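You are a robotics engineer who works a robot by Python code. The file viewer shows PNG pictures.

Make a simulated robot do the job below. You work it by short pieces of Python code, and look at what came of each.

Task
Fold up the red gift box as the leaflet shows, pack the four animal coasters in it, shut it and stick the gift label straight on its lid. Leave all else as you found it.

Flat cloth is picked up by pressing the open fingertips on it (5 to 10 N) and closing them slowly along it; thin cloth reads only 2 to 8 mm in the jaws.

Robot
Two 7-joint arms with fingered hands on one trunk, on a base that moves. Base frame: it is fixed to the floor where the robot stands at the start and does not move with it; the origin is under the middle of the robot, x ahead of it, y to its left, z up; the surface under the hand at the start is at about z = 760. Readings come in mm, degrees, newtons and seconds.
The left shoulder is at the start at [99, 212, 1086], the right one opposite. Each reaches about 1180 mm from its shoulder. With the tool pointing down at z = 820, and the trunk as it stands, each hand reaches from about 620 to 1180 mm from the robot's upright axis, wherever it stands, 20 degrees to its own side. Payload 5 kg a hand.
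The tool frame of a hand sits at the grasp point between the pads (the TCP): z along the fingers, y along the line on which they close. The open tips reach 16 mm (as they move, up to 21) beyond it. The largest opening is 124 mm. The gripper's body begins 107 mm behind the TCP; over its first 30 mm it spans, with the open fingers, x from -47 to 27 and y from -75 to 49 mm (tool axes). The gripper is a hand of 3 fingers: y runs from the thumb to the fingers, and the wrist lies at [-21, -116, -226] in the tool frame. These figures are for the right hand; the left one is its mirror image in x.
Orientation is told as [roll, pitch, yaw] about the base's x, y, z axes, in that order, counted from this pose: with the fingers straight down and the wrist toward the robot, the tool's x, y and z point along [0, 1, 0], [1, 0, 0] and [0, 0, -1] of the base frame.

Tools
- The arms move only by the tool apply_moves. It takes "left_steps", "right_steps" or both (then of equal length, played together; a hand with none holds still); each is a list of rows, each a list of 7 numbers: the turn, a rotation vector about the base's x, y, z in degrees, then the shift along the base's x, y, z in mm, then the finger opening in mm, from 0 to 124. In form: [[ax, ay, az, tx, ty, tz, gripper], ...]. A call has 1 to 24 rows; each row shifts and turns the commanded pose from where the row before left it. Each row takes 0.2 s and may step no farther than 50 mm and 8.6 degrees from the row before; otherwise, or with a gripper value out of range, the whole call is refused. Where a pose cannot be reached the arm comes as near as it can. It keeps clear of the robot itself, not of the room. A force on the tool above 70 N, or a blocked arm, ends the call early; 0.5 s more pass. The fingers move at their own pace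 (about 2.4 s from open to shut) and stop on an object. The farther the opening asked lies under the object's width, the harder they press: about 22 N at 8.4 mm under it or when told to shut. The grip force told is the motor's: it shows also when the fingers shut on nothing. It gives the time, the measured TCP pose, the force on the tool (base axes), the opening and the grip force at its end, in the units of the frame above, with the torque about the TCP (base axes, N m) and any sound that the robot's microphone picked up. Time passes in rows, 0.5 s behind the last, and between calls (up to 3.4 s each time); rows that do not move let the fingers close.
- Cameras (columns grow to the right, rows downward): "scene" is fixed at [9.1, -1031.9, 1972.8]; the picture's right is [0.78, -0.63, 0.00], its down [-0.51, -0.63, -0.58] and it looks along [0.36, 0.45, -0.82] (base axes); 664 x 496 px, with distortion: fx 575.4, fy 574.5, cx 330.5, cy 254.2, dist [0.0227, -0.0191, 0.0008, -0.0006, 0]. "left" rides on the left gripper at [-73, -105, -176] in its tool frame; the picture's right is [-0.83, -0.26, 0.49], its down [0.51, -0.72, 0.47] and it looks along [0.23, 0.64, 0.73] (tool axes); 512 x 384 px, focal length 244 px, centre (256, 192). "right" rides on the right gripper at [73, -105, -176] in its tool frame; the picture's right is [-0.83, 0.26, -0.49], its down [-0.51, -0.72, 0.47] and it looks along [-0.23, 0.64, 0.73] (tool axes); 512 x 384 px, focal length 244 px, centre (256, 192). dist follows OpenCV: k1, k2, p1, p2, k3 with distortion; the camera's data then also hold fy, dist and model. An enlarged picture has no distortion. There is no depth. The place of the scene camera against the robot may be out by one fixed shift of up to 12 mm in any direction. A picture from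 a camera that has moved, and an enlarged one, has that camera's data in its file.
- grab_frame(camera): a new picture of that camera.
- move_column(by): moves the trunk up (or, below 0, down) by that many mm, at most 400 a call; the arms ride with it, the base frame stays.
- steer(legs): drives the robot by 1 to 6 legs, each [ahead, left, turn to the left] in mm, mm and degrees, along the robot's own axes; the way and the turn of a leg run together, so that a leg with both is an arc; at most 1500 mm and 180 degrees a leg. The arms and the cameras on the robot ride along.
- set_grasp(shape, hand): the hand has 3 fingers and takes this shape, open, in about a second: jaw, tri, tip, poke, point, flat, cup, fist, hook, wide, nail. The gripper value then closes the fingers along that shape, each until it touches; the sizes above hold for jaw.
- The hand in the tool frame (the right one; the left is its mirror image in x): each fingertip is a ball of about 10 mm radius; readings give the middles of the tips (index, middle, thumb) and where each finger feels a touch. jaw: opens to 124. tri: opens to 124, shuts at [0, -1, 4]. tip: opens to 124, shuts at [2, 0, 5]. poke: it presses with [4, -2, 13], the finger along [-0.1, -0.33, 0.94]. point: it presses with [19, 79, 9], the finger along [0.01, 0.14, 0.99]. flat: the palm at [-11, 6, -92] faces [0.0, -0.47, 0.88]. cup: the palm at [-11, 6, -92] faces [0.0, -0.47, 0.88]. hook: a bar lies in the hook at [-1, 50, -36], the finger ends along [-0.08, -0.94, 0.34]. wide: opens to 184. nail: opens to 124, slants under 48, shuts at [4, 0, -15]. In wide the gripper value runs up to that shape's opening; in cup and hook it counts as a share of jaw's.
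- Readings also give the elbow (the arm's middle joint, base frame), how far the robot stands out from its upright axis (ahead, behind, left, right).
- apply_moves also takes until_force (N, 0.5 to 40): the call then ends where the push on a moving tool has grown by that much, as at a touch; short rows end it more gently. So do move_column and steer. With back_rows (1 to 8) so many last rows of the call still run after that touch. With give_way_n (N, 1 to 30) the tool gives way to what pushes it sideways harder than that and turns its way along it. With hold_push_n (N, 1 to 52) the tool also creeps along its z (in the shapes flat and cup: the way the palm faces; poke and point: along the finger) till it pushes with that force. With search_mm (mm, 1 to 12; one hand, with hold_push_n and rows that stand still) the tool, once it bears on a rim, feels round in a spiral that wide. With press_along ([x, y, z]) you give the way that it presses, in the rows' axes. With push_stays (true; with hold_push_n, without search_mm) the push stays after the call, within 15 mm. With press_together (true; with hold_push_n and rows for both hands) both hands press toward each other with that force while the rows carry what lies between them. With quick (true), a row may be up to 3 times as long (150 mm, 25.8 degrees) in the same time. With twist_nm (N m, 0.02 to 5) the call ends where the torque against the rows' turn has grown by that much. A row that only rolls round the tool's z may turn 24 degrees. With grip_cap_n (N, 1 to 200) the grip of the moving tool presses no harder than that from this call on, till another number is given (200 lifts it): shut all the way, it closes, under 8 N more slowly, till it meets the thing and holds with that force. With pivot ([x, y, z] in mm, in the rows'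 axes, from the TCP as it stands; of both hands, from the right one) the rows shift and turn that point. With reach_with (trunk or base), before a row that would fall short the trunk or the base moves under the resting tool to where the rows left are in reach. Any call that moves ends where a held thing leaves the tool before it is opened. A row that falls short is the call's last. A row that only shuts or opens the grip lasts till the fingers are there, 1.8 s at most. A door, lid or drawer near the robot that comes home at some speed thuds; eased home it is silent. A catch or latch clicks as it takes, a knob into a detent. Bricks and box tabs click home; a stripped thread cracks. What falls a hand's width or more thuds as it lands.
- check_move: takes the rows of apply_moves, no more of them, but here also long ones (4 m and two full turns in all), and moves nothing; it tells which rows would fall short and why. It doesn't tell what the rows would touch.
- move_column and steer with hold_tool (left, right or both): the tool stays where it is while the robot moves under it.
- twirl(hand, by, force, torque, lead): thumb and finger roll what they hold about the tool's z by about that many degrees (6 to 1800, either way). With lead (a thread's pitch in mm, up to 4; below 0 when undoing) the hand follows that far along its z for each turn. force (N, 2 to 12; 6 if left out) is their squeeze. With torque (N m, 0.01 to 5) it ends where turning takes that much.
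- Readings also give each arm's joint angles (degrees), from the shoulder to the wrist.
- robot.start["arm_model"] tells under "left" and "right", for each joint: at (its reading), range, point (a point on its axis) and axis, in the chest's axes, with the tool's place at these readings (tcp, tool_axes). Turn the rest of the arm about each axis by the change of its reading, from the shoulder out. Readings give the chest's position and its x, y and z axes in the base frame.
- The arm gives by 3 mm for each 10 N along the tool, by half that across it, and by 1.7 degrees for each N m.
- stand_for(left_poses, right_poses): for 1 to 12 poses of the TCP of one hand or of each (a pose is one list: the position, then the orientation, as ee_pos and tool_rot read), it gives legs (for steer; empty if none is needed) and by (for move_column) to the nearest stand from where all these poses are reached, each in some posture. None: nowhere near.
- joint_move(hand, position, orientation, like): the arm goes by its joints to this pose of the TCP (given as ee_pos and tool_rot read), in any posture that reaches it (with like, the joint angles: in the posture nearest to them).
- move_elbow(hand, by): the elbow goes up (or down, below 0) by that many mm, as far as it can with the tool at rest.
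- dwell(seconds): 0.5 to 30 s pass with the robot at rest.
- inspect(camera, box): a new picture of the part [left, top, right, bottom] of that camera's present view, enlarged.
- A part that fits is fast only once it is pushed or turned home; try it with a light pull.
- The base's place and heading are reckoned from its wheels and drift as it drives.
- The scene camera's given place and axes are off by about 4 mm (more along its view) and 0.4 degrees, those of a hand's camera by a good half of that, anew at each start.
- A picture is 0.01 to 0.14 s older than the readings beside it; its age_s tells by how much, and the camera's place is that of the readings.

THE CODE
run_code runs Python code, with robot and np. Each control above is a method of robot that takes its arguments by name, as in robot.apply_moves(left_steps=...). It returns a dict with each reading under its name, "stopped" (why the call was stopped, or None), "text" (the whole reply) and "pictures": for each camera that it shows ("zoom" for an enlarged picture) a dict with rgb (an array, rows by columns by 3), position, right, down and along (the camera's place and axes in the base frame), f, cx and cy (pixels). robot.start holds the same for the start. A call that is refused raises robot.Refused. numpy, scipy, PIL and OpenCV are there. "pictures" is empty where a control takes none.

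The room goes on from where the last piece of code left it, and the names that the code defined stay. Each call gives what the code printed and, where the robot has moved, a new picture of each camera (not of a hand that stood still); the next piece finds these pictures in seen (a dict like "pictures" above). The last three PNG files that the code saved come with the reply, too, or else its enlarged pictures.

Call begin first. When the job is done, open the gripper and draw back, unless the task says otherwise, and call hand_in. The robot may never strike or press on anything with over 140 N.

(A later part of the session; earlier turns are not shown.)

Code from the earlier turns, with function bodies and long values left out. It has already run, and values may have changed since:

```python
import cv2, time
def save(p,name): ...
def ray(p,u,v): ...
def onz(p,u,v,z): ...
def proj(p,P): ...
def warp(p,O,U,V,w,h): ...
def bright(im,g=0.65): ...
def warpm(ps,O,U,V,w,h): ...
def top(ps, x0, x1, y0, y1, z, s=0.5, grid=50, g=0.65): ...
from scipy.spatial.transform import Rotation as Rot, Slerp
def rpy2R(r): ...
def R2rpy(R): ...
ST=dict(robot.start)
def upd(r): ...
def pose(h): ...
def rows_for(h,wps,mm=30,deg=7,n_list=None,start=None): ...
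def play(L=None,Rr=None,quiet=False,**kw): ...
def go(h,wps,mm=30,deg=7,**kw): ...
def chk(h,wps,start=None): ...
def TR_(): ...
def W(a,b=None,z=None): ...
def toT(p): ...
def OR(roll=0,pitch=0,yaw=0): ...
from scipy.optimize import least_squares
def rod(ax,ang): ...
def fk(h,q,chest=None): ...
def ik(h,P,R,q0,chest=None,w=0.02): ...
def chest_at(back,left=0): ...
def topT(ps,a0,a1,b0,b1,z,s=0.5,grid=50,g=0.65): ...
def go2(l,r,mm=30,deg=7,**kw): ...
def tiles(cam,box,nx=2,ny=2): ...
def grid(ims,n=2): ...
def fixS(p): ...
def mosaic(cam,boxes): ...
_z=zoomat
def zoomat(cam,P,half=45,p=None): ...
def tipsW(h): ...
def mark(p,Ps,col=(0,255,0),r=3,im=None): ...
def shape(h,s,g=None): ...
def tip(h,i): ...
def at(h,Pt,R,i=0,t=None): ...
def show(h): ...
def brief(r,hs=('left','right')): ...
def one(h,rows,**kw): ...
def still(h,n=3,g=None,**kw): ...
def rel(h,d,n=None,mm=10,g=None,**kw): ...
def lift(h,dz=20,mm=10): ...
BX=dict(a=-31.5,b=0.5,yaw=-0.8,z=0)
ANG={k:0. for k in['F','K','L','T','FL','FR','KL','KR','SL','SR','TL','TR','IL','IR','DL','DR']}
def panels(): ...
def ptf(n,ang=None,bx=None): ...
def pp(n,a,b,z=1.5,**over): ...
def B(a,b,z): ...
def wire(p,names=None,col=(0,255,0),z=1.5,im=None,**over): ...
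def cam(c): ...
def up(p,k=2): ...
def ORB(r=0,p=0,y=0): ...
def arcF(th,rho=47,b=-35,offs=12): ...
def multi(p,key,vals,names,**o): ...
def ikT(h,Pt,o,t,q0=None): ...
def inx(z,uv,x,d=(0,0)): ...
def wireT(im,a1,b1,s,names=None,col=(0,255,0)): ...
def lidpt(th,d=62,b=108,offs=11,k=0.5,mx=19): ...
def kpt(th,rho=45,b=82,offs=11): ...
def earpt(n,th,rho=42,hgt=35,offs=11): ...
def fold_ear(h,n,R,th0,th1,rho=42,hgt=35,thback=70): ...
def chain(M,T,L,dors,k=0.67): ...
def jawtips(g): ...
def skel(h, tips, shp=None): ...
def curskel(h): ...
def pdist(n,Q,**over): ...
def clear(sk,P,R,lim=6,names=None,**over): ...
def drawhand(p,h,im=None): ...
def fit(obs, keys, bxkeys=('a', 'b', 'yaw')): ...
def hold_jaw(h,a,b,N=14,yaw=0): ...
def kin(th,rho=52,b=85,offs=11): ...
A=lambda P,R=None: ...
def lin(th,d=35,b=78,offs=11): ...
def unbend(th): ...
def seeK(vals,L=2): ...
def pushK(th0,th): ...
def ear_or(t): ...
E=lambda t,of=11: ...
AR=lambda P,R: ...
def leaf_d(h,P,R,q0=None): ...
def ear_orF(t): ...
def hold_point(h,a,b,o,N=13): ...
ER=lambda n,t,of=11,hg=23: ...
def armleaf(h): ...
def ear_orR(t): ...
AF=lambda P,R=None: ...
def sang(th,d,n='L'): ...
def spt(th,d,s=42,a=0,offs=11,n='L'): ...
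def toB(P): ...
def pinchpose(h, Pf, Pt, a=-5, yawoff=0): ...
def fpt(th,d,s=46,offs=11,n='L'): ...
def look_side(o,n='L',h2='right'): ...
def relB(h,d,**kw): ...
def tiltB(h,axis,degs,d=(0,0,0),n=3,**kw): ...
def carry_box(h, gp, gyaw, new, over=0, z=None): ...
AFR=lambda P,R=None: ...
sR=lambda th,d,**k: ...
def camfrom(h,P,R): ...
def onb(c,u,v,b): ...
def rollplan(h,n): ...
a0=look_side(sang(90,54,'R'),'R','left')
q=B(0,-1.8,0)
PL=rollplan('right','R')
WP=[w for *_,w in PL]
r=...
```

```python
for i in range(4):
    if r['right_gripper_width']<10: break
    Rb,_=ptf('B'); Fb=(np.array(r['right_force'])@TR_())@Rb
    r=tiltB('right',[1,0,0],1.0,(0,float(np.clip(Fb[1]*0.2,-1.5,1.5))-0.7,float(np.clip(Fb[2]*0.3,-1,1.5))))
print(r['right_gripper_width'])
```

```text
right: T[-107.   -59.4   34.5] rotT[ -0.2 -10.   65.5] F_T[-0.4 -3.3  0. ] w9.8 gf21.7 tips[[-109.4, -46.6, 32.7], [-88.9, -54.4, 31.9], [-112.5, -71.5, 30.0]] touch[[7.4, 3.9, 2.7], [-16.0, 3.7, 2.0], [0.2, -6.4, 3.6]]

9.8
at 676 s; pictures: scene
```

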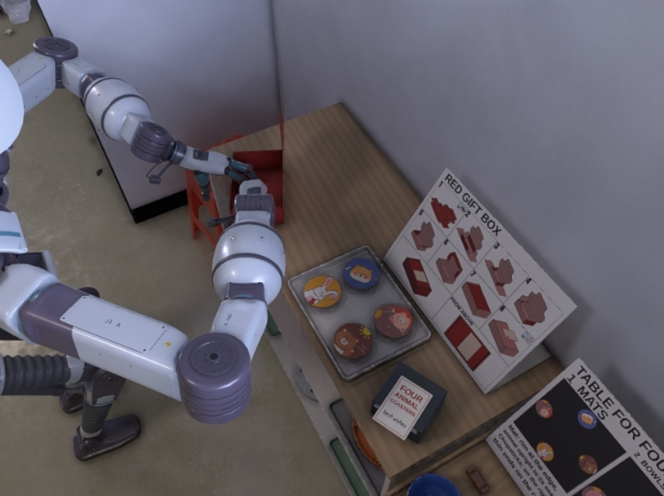

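```python
r=tiltB('right',[1,0,0],-5,(0,-1,-0.5),n=4)
r=still('right',2,g=14); r=still('right',4,g=30)
ANG.update(sang(90,90,'R'))
lift('right',85,mm=12)
r=go('right',[(W(B(-40,-250,170)),ORB(0,0,75))],mm=20,quiet=True)
lift('left',120,mm=15)
r=go('left',[(W(B(-130,110,170)),ORB(0,0,-15))],mm=20,quiet=True)
z1=zoomat('left',W(B(0,-97,10)),35); z2=zoomat('scene',W(B(0,0,40)),50); z3=zoomat('right',W(B(0,100,10)),35)
save(grid([z1,wire(z2),z3,zoomat('scene',W(B(0,97,10)),20)]),'a.png')
```

```text
right: T[-106.3  -59.7   33.3] rotT[-0.1 -5.5 65.3] F_T[ 0.7 -0.7 -0.5] w9.5 gf22.1 tips[[-108.8, -47.1, 30.7], [-88.3, -55.0, 29.7], [-111.1, -71.0, 29.7]] touch[[7.9, 4.0, 2.9], [-15.1, 4.5, 3.1], [0.8, -5.5, 2.9]]

right: T[-108.8  -60.    33. ] rotT[-0.1 -5.5 65.3] F_T[ 1.   0.9 -0.5] w13.3 gf0.1 tips[[-110.1, -43.0, 31.0], [-89.4, -53.2, 30.4], [-115.7, -74.0, 28.2]] touch[[8.1, 5.2, 3.6], None, None]
heard: click, click
right: T[-108.9  -60.    32.9] rotT[-0.1 -5.5 65.3] F_T[-0.7  0.9 -0.3] w29.0 gf0.0 tips[[-105.7, -34.2, 30.7], [-85.7, -43.6, 29.9], [-119.7, -83.4, 27.2]] touchNone
heard: click, click
at 692 s; pictures: scene, right, left, a.png
```

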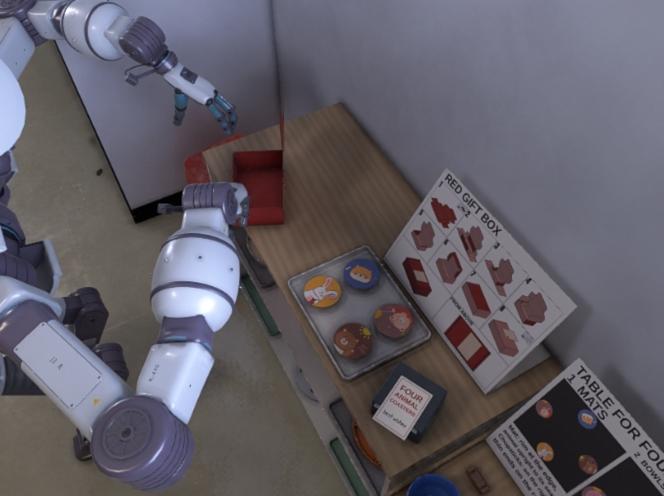

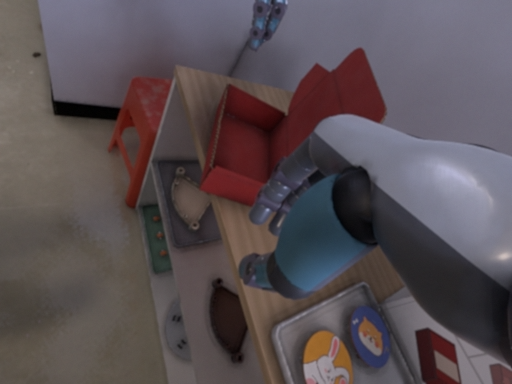

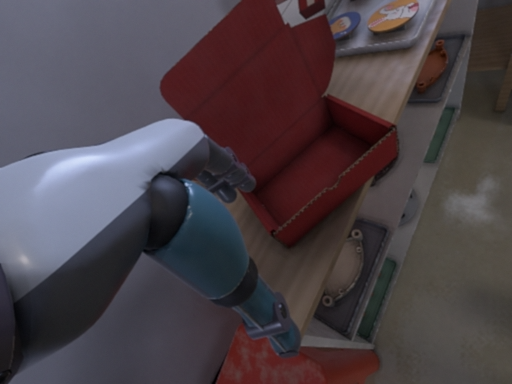

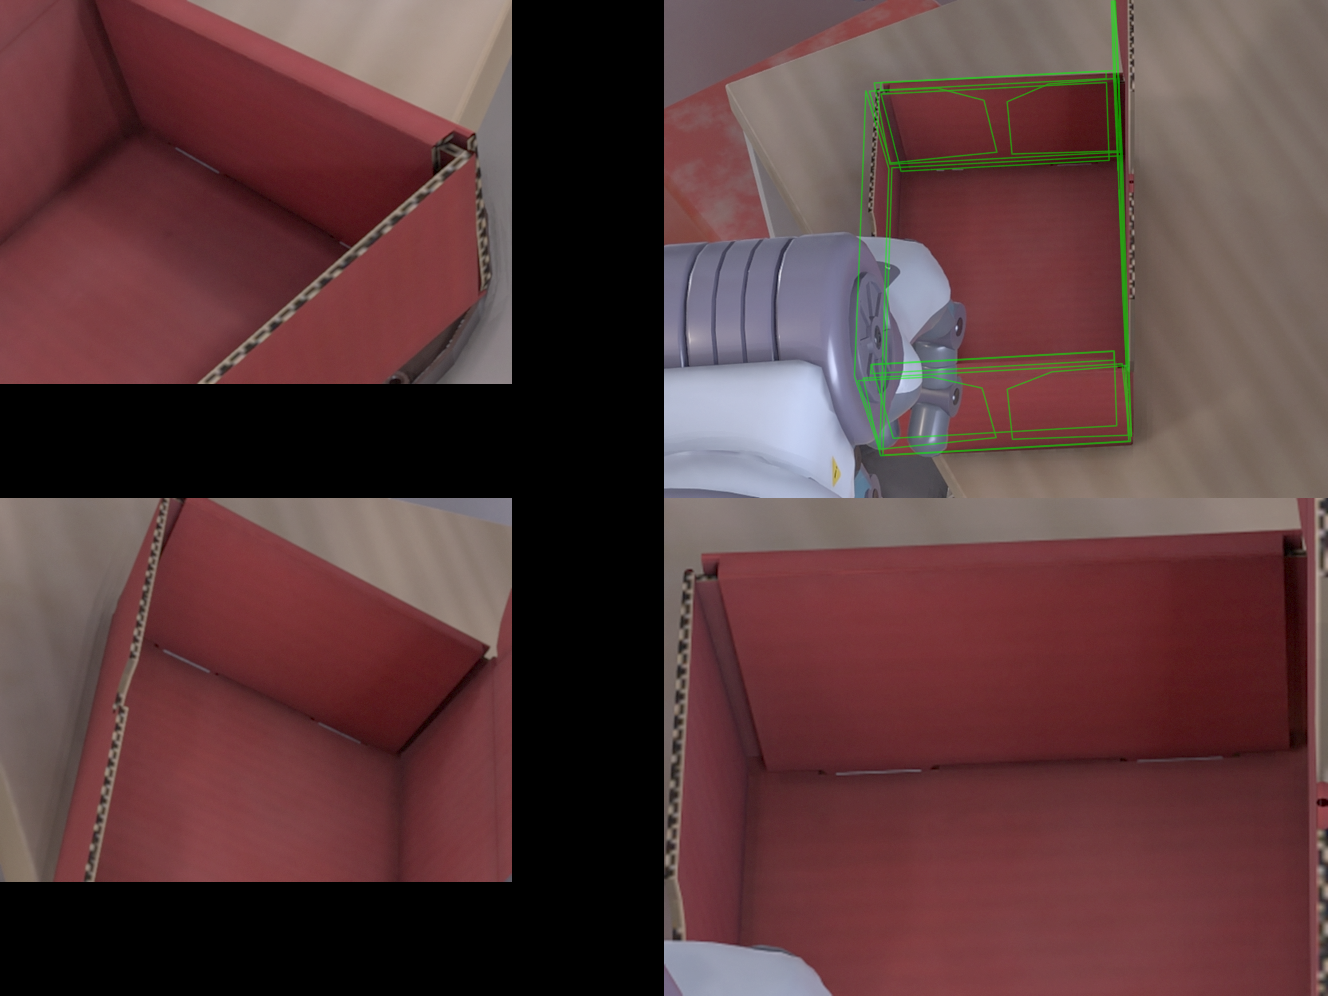

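```python
BX.update(a=-57,b=34.5,yaw=-25); ANG.update(F=88,K=88,L=-1)
r=go('right',[(W(-90,-330,170),OR(0,0,30),124)],mm=20,quiet=True)
r=go('left',[(W(B(-60,130,150)),ORB(0,0,-60),40)],mm=20,quiet=True)
r=carry_box('left',(-15,103,42),-90,dict(a=0,b=15,yaw=0),over=1.5)
r=still('left',5,g=35,quiet=True); lift('left',80,mm=12)
r=go('left',[(W(-70,260,170),OR(0,0,-65))],mm=20,quiet=True)
pr=tiles('right',[0,60,300,384]); 
save(topT(pr,-160,160,-600,-200,10,s=0.4),'a.png')
save(grid([zoomat('right',W(-50,-320,10),40),zoomat('right',W(50,-320,10),40),zoomat('left',W(0,-330,10),26),zoomat('scene',W(-50,-480,10),32)]),'b.png')
```

```text
every row is in reach
left fingertips at the last pose, as now bent (base frame): [[553.0, -27.0, 800.0], [576.0, -34.0, 800.0], [570.0, 31.0, 801.0]]
left: T[-26.8 136.6  44. ] rotT[   0.1    0.3 -114.7] F_T[-0.6  0.7  0.3] w6.2 gf14.9 tips[[-39.8, 129.3, 38.8], [-19.1, 118.4, 39.6], [-21.9, 148.3, 40.9]] touch[[-7.8, 4.8, 5.1], [16.1, 4.8, 3.2], [0.6, -4.1, 2.6]]

left: T[-14.4 116.2  43. ] rotT[ -0.1   0.2 -88.9] F_T[-0.4  0.7  0.6] w6.1 gf14.6 tips[[-22.4, 105.3, 38.2], [0.5, 103.2, 38.5], [-14.0, 129.8, 40.3]] touch[[-7.6, 4.6, 5.1], [15.6, 5.6, 3.6], [-0.1, -4.7, 3.3]]
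at 716 s; pictures: scene, right, left, a.png, b.png
```

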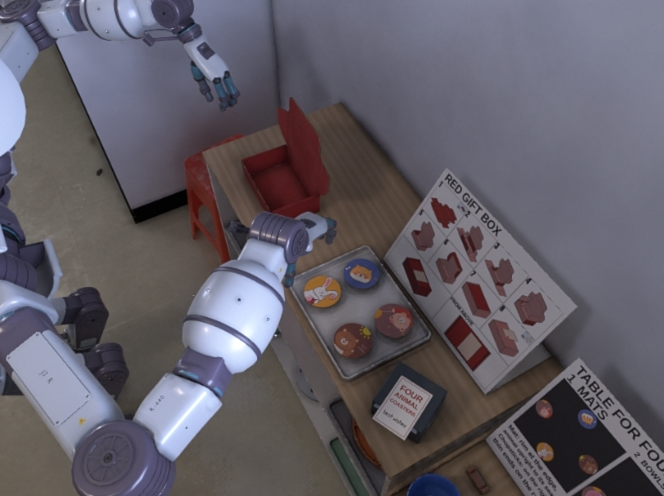

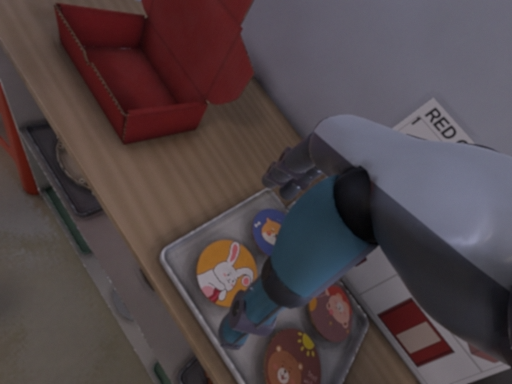

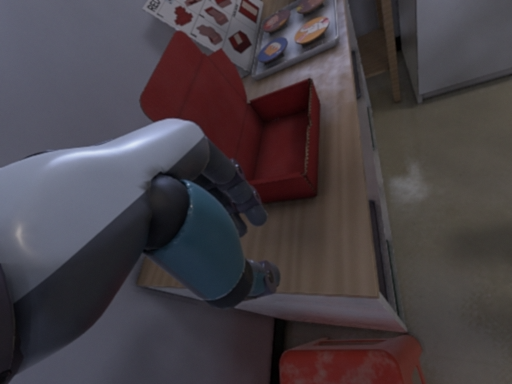

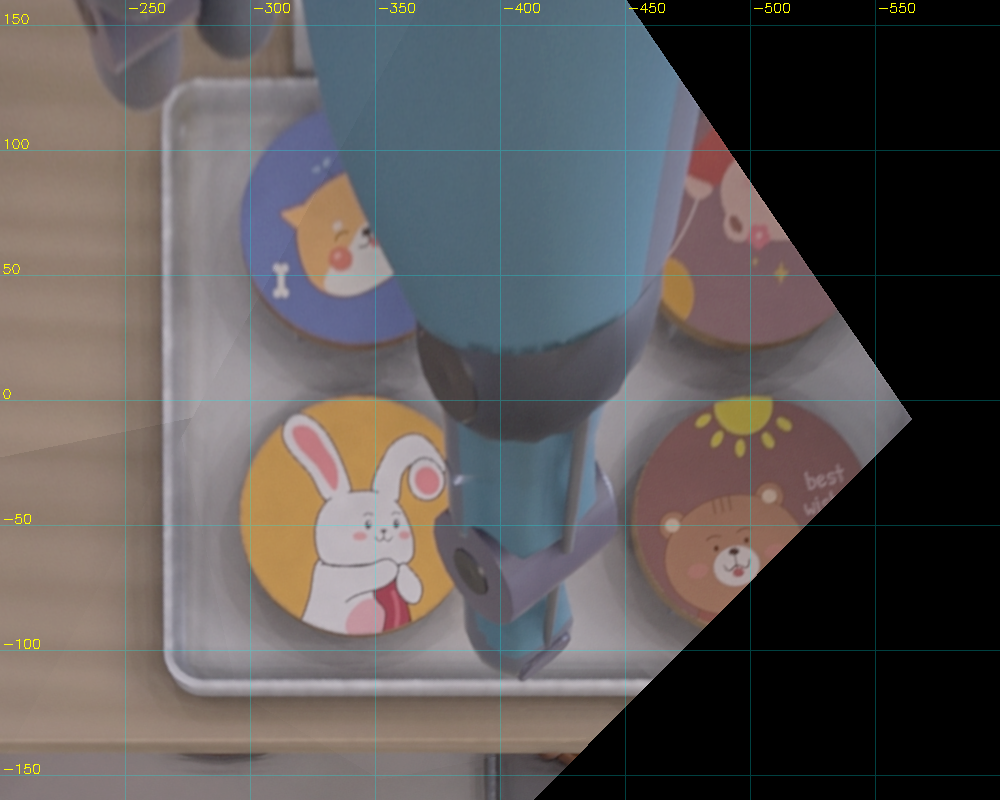

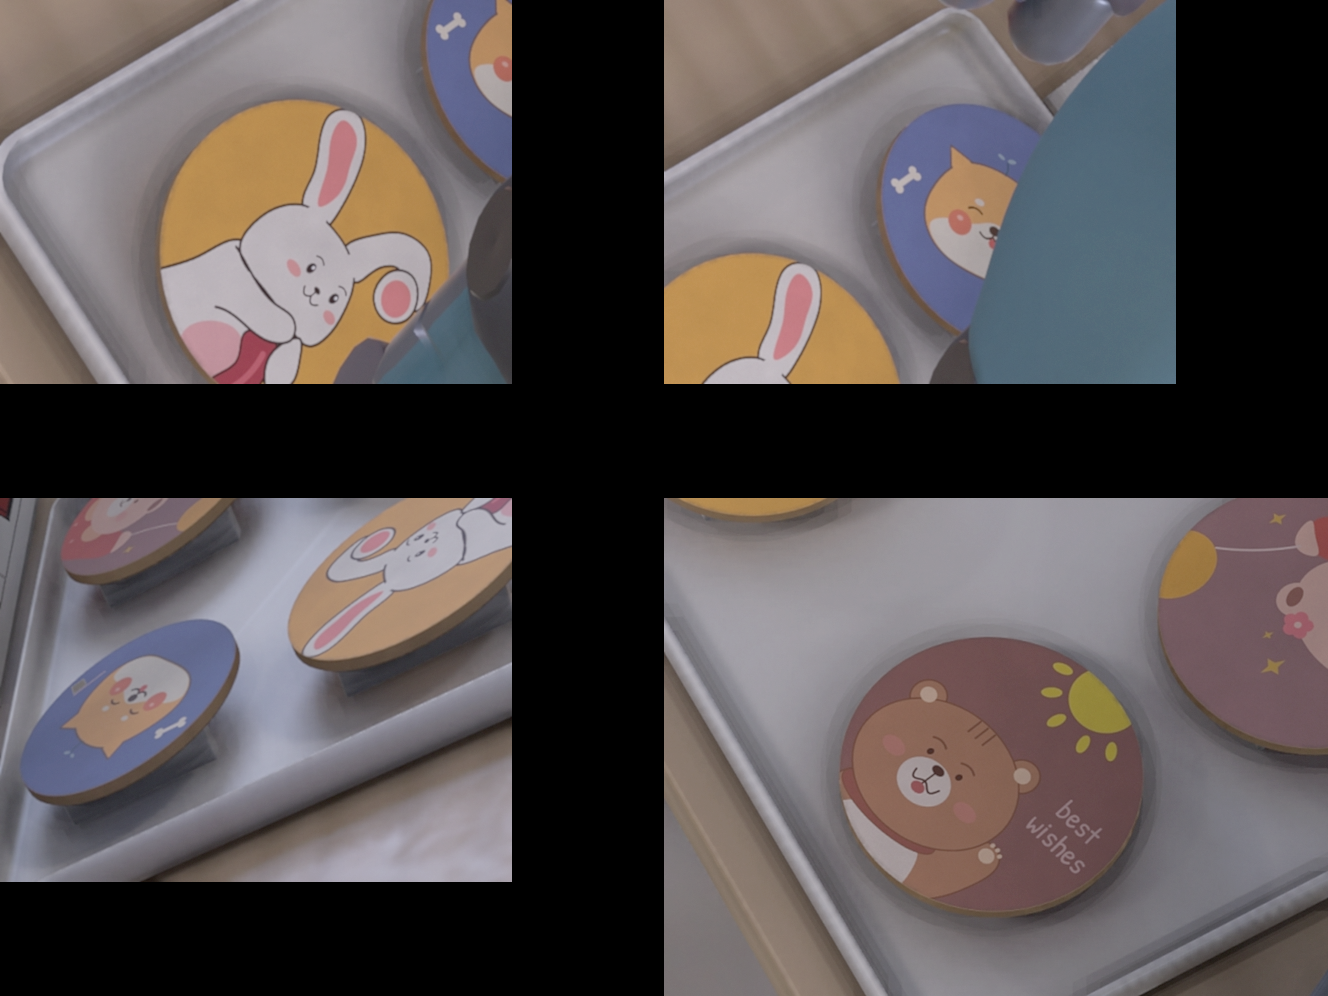

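```python
def tri(obs):
    Am=np.zeros((3,3));bm=np.zeros(3); rs=[]
    for p,u,v in obs:
        o,d=ray(p,u,v); d=d/np.linalg.norm(d); M=np.eye(3)-np.outer(d,d); Am+=M; bm+=M@o; rs.append((o,M))
    X=np.linalg.solve(Am,bm); return toT(X),[round(float(np.linalg.norm(M@(X-o))),1) for o,M in rs]
zr=zoomat('right',W(-50,-320,10),40); zl=zoomat('left',W(0,-330,10),26)
print(tri([(zr,317,291),(zl,430,39)]))
print(tri([(zr,455,25),(zl,171,228)]))
zs=zoomat('scene',W(0,-340,20),36)
save(zs['rgb'],'a.png')
ps3=tiles('scene',[280,235,440,390])
save(topT(ps3,-160,160,-600,-200,28,s=0.4),'b.png')
```

```text
(array([ -63.4, -352. ,   23.4]), [4.1, 4.1])
(array([  32.3, -313.3,   24.1]), [4.9, 4.9])
at 716 s; pictures: a.png, b.png
```

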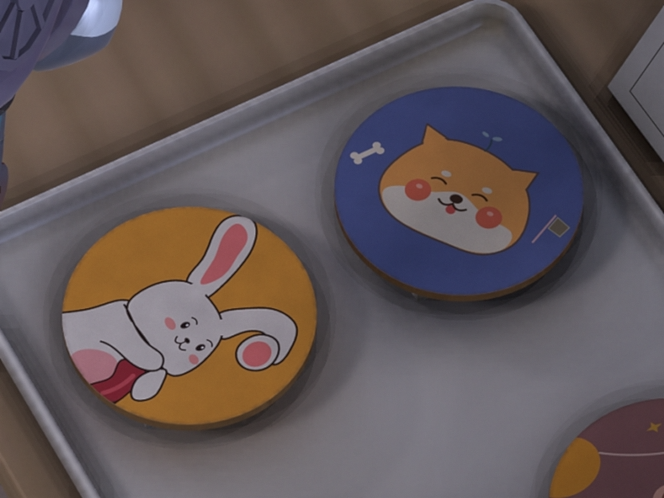

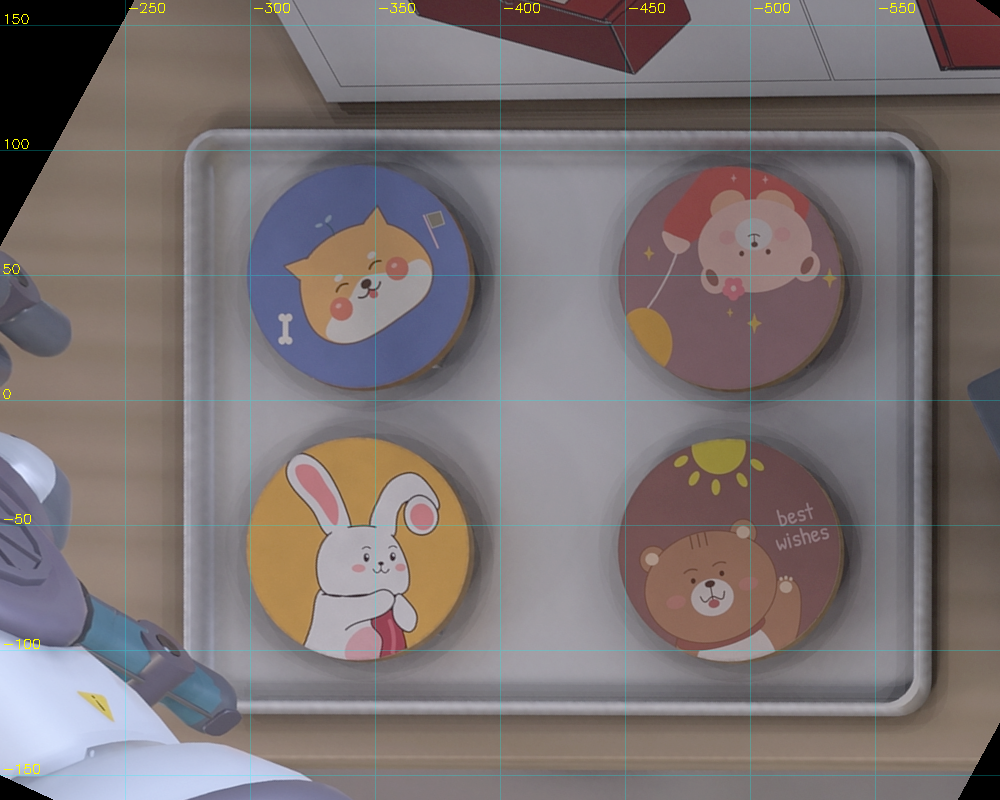

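```python
VIEWS=[]
for P,o in(((-60,-470,130),(0,0,0)),((20,-560,130),(0,0,45)),((-110,-480,100),(0,-15,20)),((30,-600,150),(0,10,70)),((-40,-400,200),(0,15,-10))):
    c=chk('right',(W(P),OR(*o)))
    if not c.startswith('every'): print(c); continue
    r=go('right',(W(P),OR(*o),0),mm=20,quiet=True); still('right',2,quiet=True)
    print(armleaf('right'))
    full=cam('right')
    uv=proj(full,np.array([W(a,b,25) for a in(-130,120) for b in(-265,-580)]))
    box=[max(0,uv[:,0].min()),max(0,uv[:,1].min()),min(512,uv[:,0].max()),min(384,uv[:,1].max())]
    VIEWS.append((tiles('right',box),pose('right'),full))
ims=[topT(v[0],-150,140,-590,-250,30,s=0.6) for v in VIEWS]
save(grid(ims,3),'a.png')
```

```text
(386, array([-175., -493.,  355.]), array([-582., -668.,  337.]))
(272, array([ -45., -654.,  356.]), array([-488., -640.,  356.]))
(431, array([-262., -556.,  289.]), array([-689., -675.,  305.]))
(224, array([  28., -681.,  391.]), array([-406., -596.,  366.]))
(362, array([ -98., -410.,  447.]), array([-478., -631.,  393.]))
at 732 s; pictures: scene, right, a.png
```

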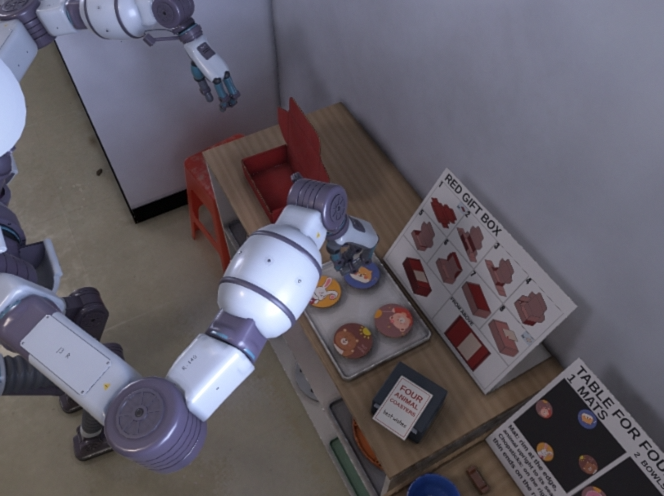

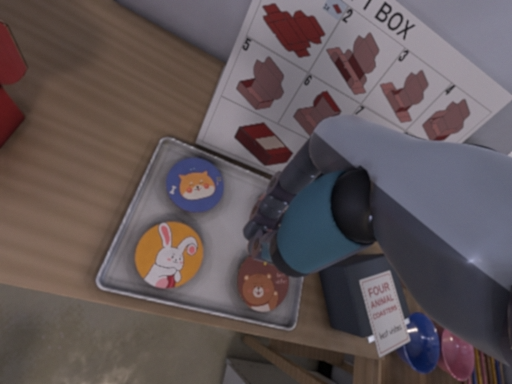

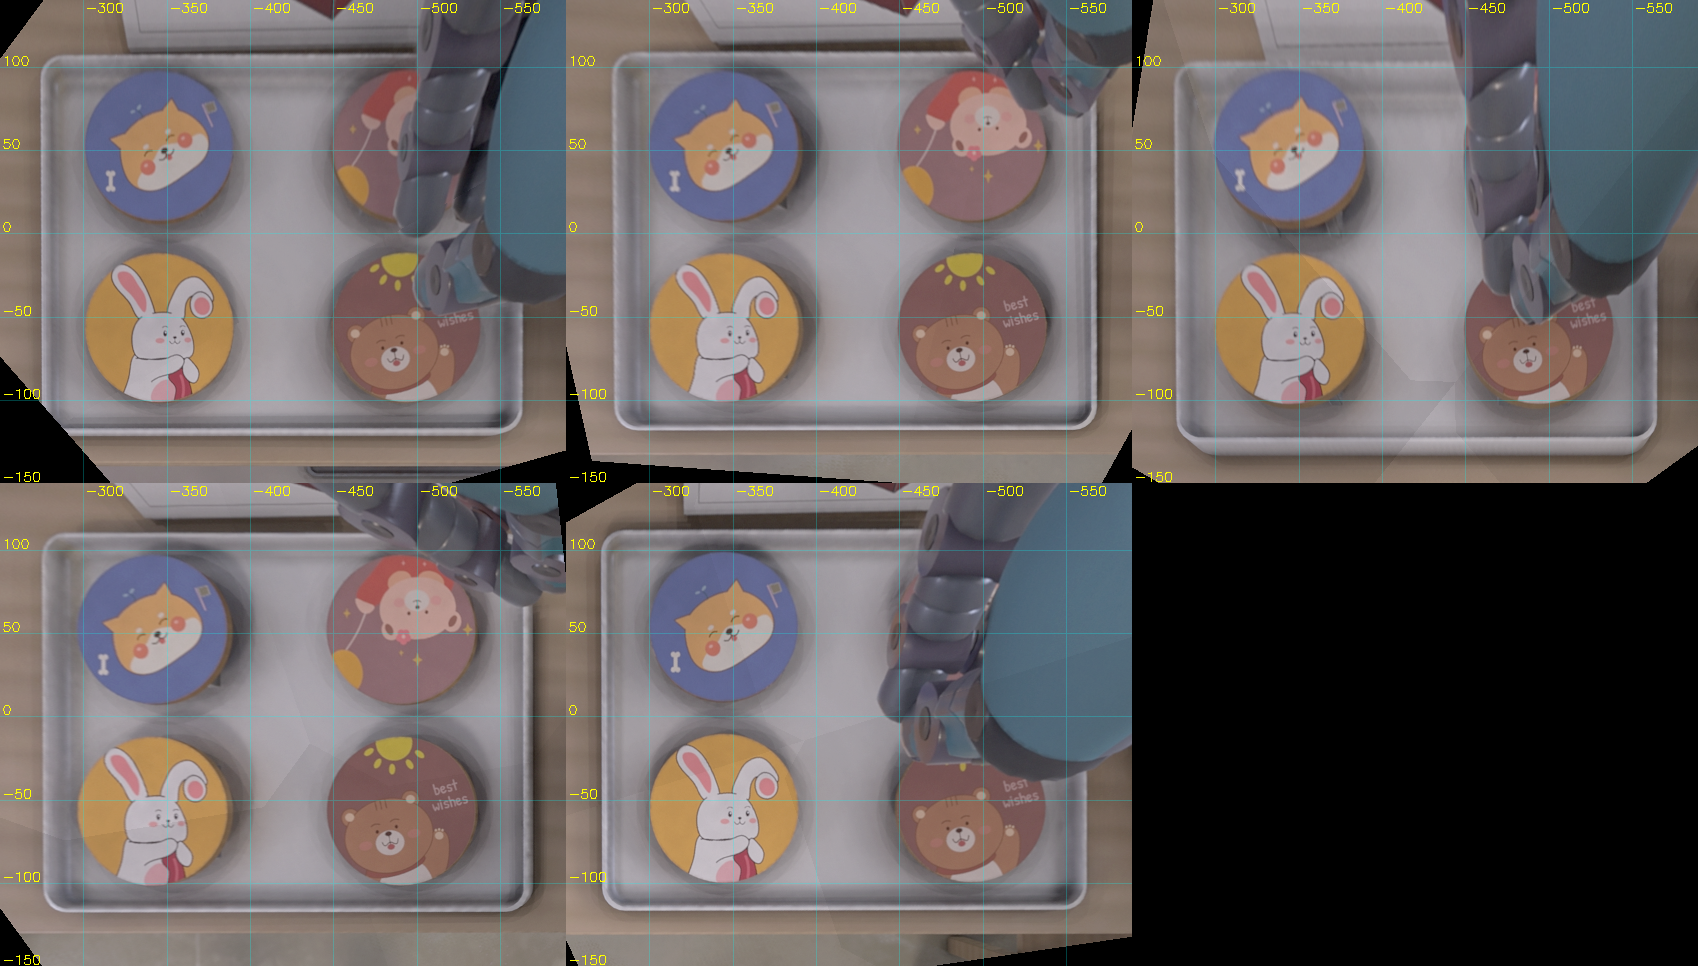

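```python
feat={'dognose':(48,-348),'bone':(32,-316),'flag':(74,-375),'rabnose':(-62,-353),'rabear':(-43,-370),'rabear2':(-32,-326),'bearnose':(-72,-486),'paw':(-70,-515)}
def patch(ps,c,half,z=30,s=0.25): return cv2.cvtColor(topT(ps,c[0]-half,c[0]+half,c[1]-half,c[1]+half,z,s=s,grid=0),cv2.COLOR_RGB2GRAY)
OBS=[]
for k,(nm_,c) in enumerate(feat.items()):
    T_=patch(VIEWS[1][0],c,12)
    for i,v in enumerate(VIEWS):
        I=patch(v[0],c,20); m=cv2.matchTemplate(I,T_,cv2.TM_CCOEFF_NORMED); _,mx,_,loc=cv2.minMaxLoc(m)
        if mx>0.85:
            P=W(c[0]-(loc[1]-32)*0.25,c[1]-(loc[0]-32)*0.25,30); o=v[2]['position']; d=P-o; OBS.append((k,i,o,d/np.linalg.norm(d)))
print(len(OBS))
def resid(x):
    dr=Rot.from_rotvec(x[:3],degrees=True).as_matrix(); e=[]
    for k,i,o,d in OBS:
        Rt=VIEWS[i][1][1]; o2=o+Rt@x[3:6]; d2=Rt@dr@Rt.T@d
        X=W(x[7+2*k],x[8+2*k],x[6]); v=X-o2; e+=list((v-d2*(v@d2))/0.8)
    return np.r_[e,x[:3]/0.25,x[3:6]/1.5]
x0=np.r_[np.zeros(6),30,np.array(list(feat.values())).ravel()]
s=least_squares(resid,x0); np.set_printoptions(precision=2); print(s.x[:7],s.x[7:].reshape(-1,2)-x0[7:].reshape(-1,2),np.std(s.fun[:-6])*0.8,np.sqrt(np.diag(np.linalg.inv(s.jac.T@s.jac)))[:9]); np.set_printoptions(precision=1)
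# rim: left rim and back rim seen in two views
for z in(14,18,22):
    ims=[topT(VIEWS[i][0],70,130,-330,-255,z,s=0.25,grid=10) for i in(0,2,3,4)]
    save(grid(ims,4),f'r{z}.png')
```

```text
37
[ 0.42  0.05  0.24  1.56 -0.25  1.45 26.02] [[-1.23  0.3 ]
 [-1.19  0.53]
 [-1.49 -0.08]
 [-1.51  1.21]
 [-1.5   1.03]
 [-1.4   1.01]
 [-2.12  0.62]
 [-2.25  0.39]] 0.2797842315635947 [0.12 0.14 0.16 0.95 1.04 1.15 0.88 0.62 0.62]
at 732 s; pictures: r14.png, r18.png, r22.png
```

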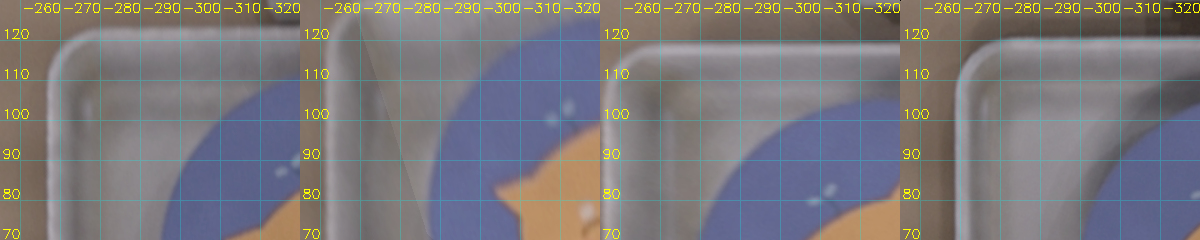

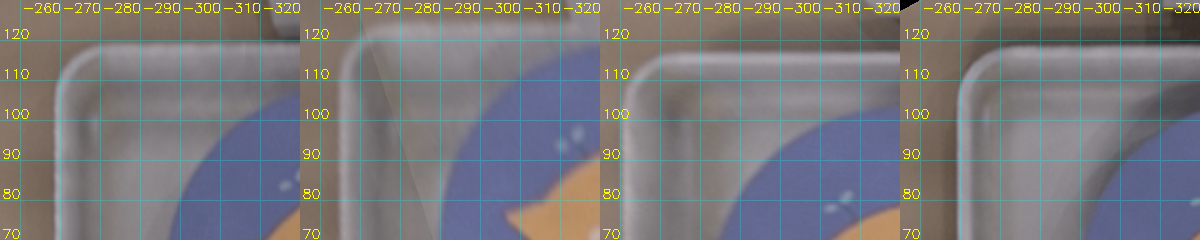

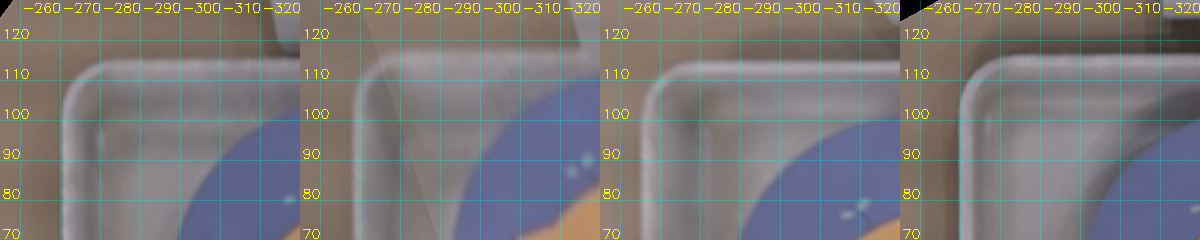

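```python
CAL={'right':s.x[:6].copy(),'left':np.zeros(6)}
def fixH(p,h,Rt=None):
    Rt=pose(h)[1] if Rt is None else Rt; x=CAL[h]; M=Rt@Rot.from_rotvec(x[:3],degrees=True).as_matrix()@Rt.T
    q=dict(p); q['position']=np.array(p['position'])+Rt@x[3:6]
    for k in('right','down','along'): q[k]=M@np.array(p[k])
    return q
def cam(c):
    p=robot.grab_frame(camera=c)['pictures'][c]; return fixS(p) if c=='scene' else fixH(p,c)
def mosaic(c,boxes):
    o=[robot.inspect(camera=c,box=list(map(int,b)))['pictures']['zoom'] for b in boxes]
    return [fixS(p) if c=='scene' else fixH(p,c) for p in o]
def zoomat(c,P,half=45,p=None):
    z=_z(c,P,half,p=p); return fixS(z) if c=='scene' else fixH(z,c)
V2=[[fixH(p,'right',v[1][1]) for p in v[0]] for v in VIEWS]
save(topT(V2[1],-140,135,-585,-255,26,s=0.3,grid=10),'a.png')
save(grid([topT(V2[i],70,130,-330,-255,19,s=0.25,grid=10) for i in(0,2,3,4)],4),'b.png')
RR=OR(0,0,45)
r=go('right',[(W(-58,-344,70),RR,20)],mm=20,quiet=True); still('right',2,quiet=True)
r=go('right',[(W(-58,-344,50),RR)],mm=10,quiet=True)
r=rel('right',[0,0,-14],mm=1,until_force=1.5)
lift('right',30)
```

```text
right: T[ -59.9 -344.7   41.2] rotT[ 0.   0.3 45.2] F_T[-0.3 -0.2  1.1] w17.7 gf0.0 tips[[-52.9, -324.1, 36.2], [-34.8, -341.9, 36.4], [-74.7, -359.6, 37.0]] touch[None, None, [3.8, -25.1, 16.8]]
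stopped in row 12 (right hand): the force on the tool changed by as much as was asked; the commanded pose now lies on the row's line, as far along as the tool got
at 740 s; pictures: scene, right, a.png, b.png
```

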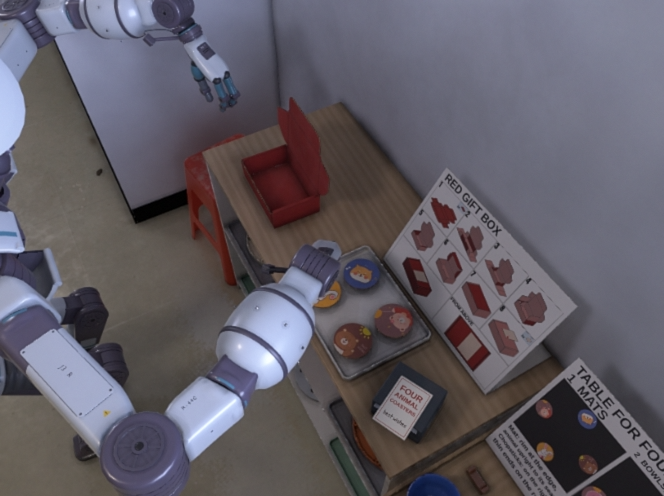

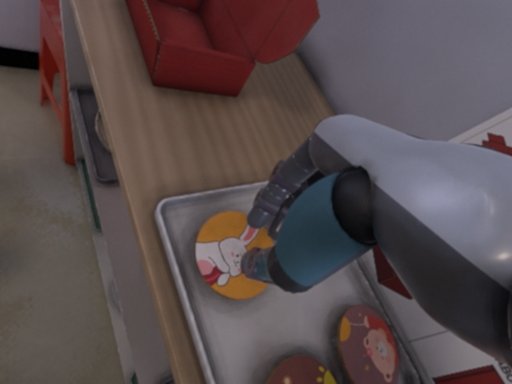

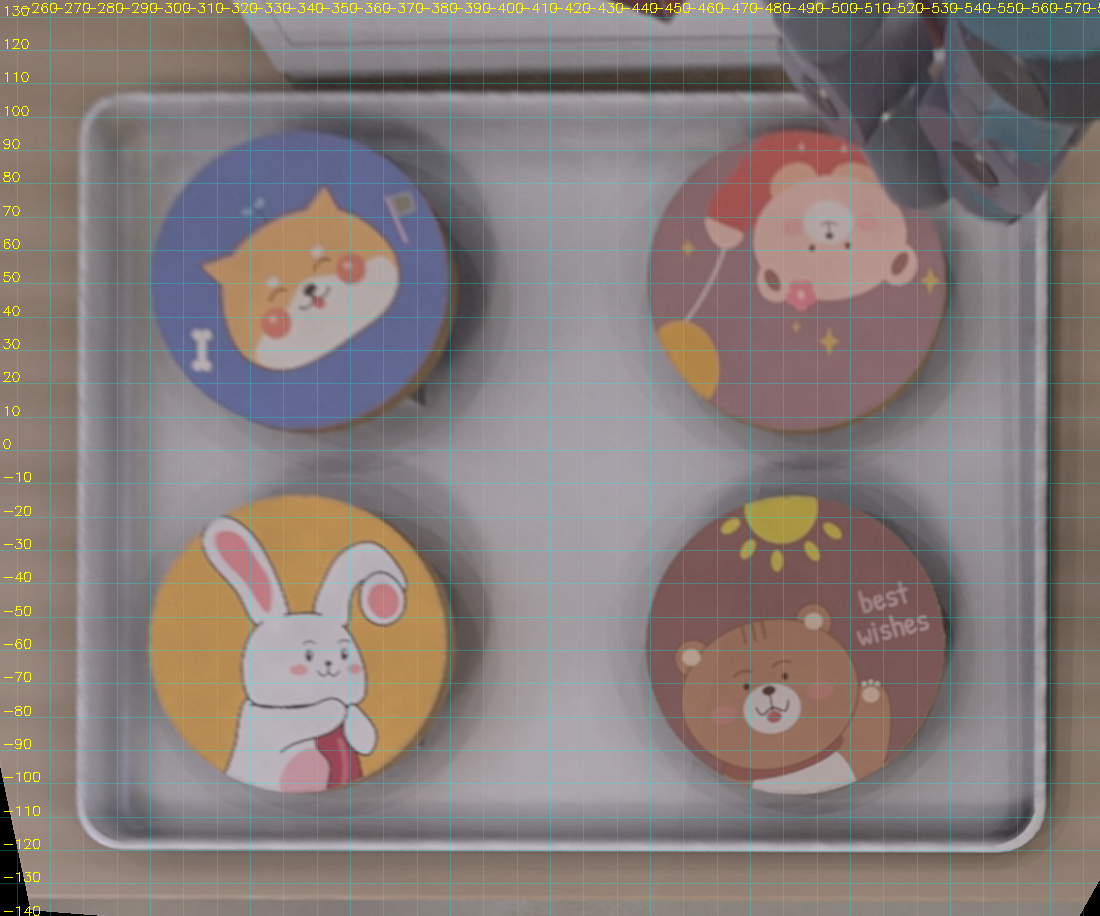

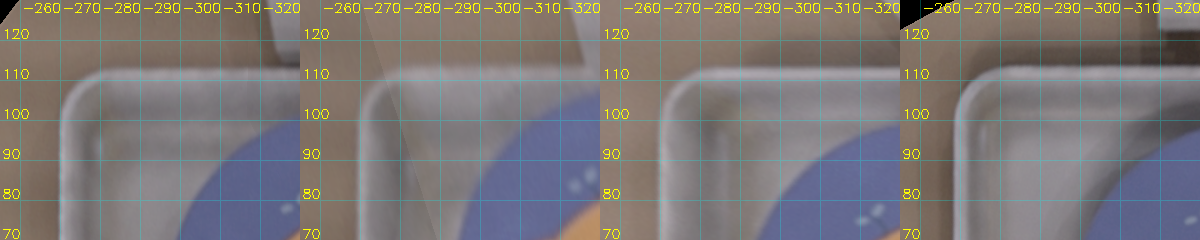

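```python
COA={'rabbit':(-58.2,-344.6),'dog':(51.3,-345.0),'bear':(-58.5,-494.0),'pig':(51.2,-494.3)}
r=still('right',8,g=88,quiet=True); print(ST['right_fingertips'])
r=still('right',3,g=100,quiet=True); print(ST['right_fingertips'])
z=zoomat('scene',W(B(10,0,50)),55); save(wire(z,['B','F','K','SL','SR','L','T','DL','DR','TL','TR']),'a.png')
RG=OR(0,0,57); CO=np.array([-2,0.3,4.7])
def cpose(c,z,R): return (W(c[0],c[1],z)-R@CO,R)
r=go('right',[cpose(COA['rabbit'],60,RG)],mm=15,quiet=True)
r=go('right',[cpose(COA['rabbit'],22.5,RG)],mm=5,until_force=2)
save(grid([zoomat('right',W(*COA['rabbit'],25),110),zoomat('left',W(*COA['rabbit'],25),22)]),'b.png')
RP=ORB(0,0,70); print(clear(skel('right',jawtips(104)),W(B(6,0,15))-RP@CO,RP,14))
```

```text
[[8.6, 53.5, 5.7], [-16.0, 53.3, 5.2], [-0.3, -54.9, 3.7]]
[[8.5, 59.1, 4.5], [-15.5, 59.4, 5.1], [-0.5, -61.3, 3.4]]
right: T[ -60.5 -344.2   27.1] rotT[ 0.3  0.2 56.8] F_T[0.2 0.5 0. ] w103.1 gf0.0 tips[[-35.3, -290.1, 22.4], [-15.0, -302.9, 21.7], [-93.7, -395.7, 23.9]] touchNone

{'idx3-B': 2, 'mid3-B': 2, 'thb3-B': 3, 'idx3-tab': 5, 'mid3-tab': 5, 'thb3-tab': 6, 'mid2-K': 12, 'mid1-K': 12, 'mid3-K': 12, 'mid2-L': 12, 'mid1-L': 12}
at 747 s; pictures: scene, right, a.png, b.png
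```

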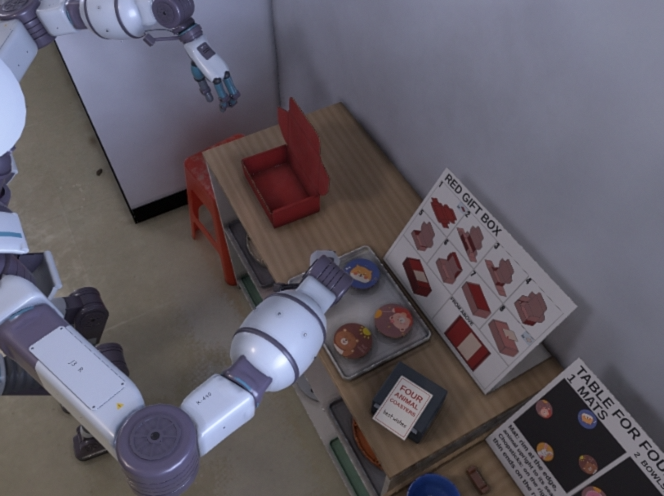

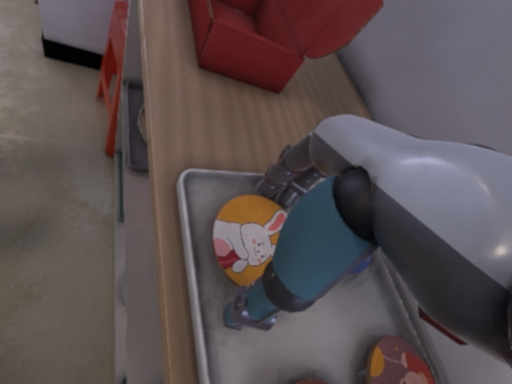

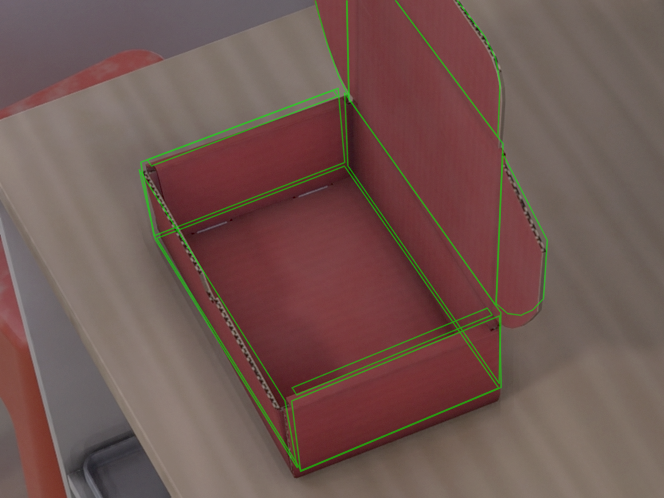

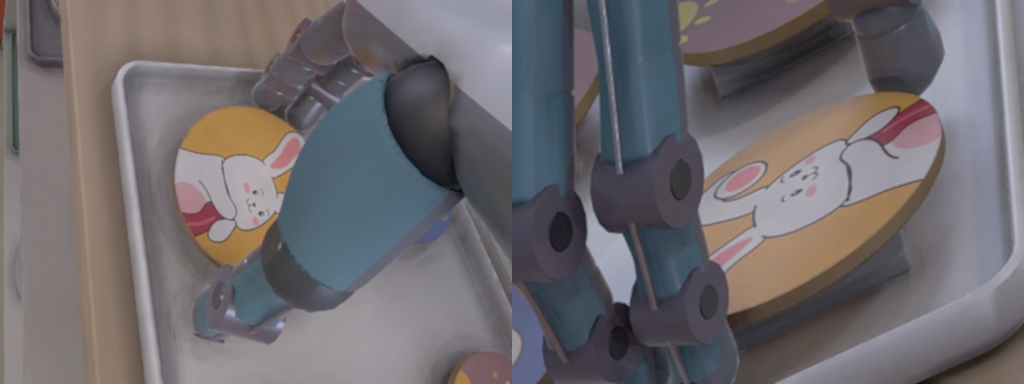

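```python
BX.update(a=-0.5,b=11.5,yaw=0)
RG=OR(0,-0.8,57)
r=go('right',[cpose(COA['rabbit'],22.3,RG)],quiet=True)
r=still('right',2,g=92,grip_cap_n=9,quiet=True); r=still('right',5,g=70)
r=rel('right',[0,0,24],mm=4)
save(grid([zoomat('right',W(*COA['rabbit'],49),110),zoomat('left',W(*COA['rabbit'],45),24)]),'b.png')
```

```text
right: T[ -58.7 -342.9   26.8] rotT[-0.1 -0.9 57.3] F_T[-0.2  0.7  0. ] w81.4 gf9.3 tips[[-39.3, -296.4, 22.5], [-18.0, -310.3, 22.3], [-88.1, -386.6, 22.1]] touch[[7.0, 43.6, 4.7], [-12.6, 41.6, 5.5], [0.1, -43.6, 4.4]]

right: T[ -56.2 -342.9   51.1] rotT[-0.2 -0.9 57.3] F_T[-0.7  0.7  0.5] w81.4 gf9.2 tips[[-36.8, -296.4, 46.7], [-15.5, -310.3, 46.6], [-85.6, -386.5, 46.4]] touch[[7.1, 42.9, 4.9], [-12.9, 41.0, 5.1], [0.1, -43.2, 4.2]]
at 752 s; pictures: scene, right, b.png
```

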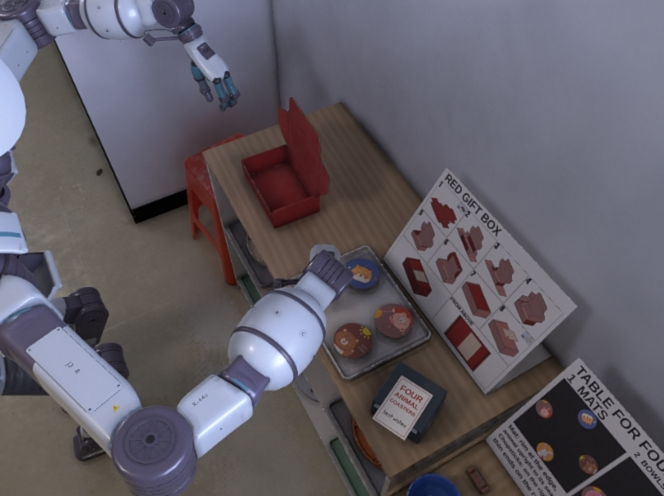

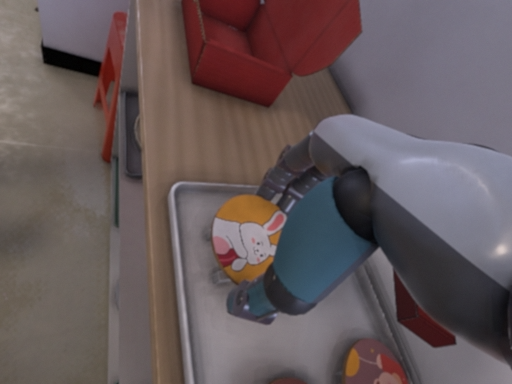

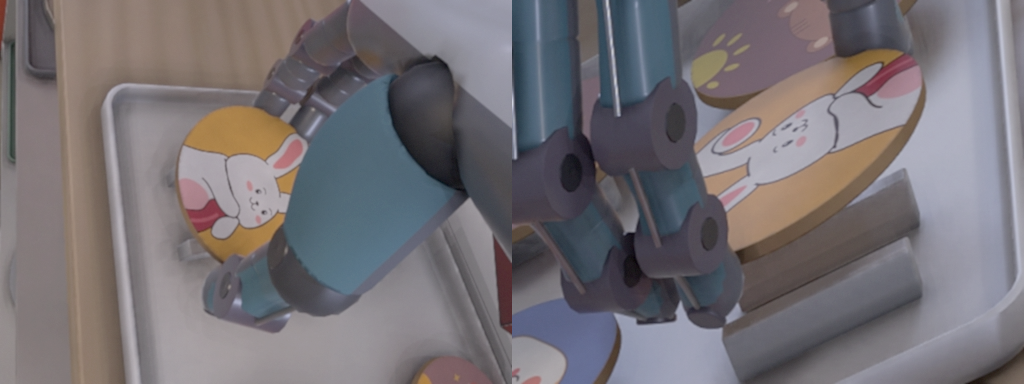

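```python
RP=ORB(0,-0.8,70)
def place(c,zrel):
    tgt=B(6,0,0)[:2]
    r=go('right',[cpose(c,100,RG)],mm=12,quiet=True)
    if r['stopped']: return r
    r=go('right',[cpose((tgt[0]-12,tgt[1]-170),102,RP),cpose((tgt[0]-4,tgt[1]),102,RP),cpose(tgt,zrel+14,RP)],mm=15)
    if r['stopped']: return r
    r=go('right',[cpose(tgt,zrel,RP)],mm=2,until_force=1.5)
    r=still('right',4,g=100)
    return r
r=place(COA['rabbit'],15)
save(grid([zoomat('right',W(B(6,0,10)),130),zoomat('left',W(B(6,0,10)),50)]),'b.png')
```

```text
right: T[ 5.1  8.6 35.1] rotT[ 0.2 -0.8 70. ] F_T[ 0.7  0.2 -0.3] w80.9 gf9.1 tips[[14.1, 58.6, 30.7], [36.6, 48.6, 31.3], [-12.6, -40.0, 29.8]] touch[[7.2, 43.1, 4.7], [-12.4, 41.0, 5.1], [-0.6, -43.9, 4.1]]

right: T[ 2.6 13.5 19.5] rotT[ 0.2 -0.8 70. ] F_T[ 0.1 -1.2  0.2] w80.5 gf8.9 tips[[11.6, 63.6, 15.1], [34.0, 53.5, 15.7], [-15.2, -36.8, 14.4]] touch[[6.7, 43.7, 4.6], [-12.5, 41.3, 5.1], [-0.6, -44.0, 4.1]]

right: T[ 2.7 13.5 19.6] rotT[ 0.2 -0.8 70. ] F_T[-0.3 -0.1  0.1] w98.4 gf0.0 tips[[14.5, 72.0, 15.9], [38.1, 64.0, 14.9], [-18.2, -43.5, 16.0]] touchNone
at 765 s; pictures: scene, right, b.png
```

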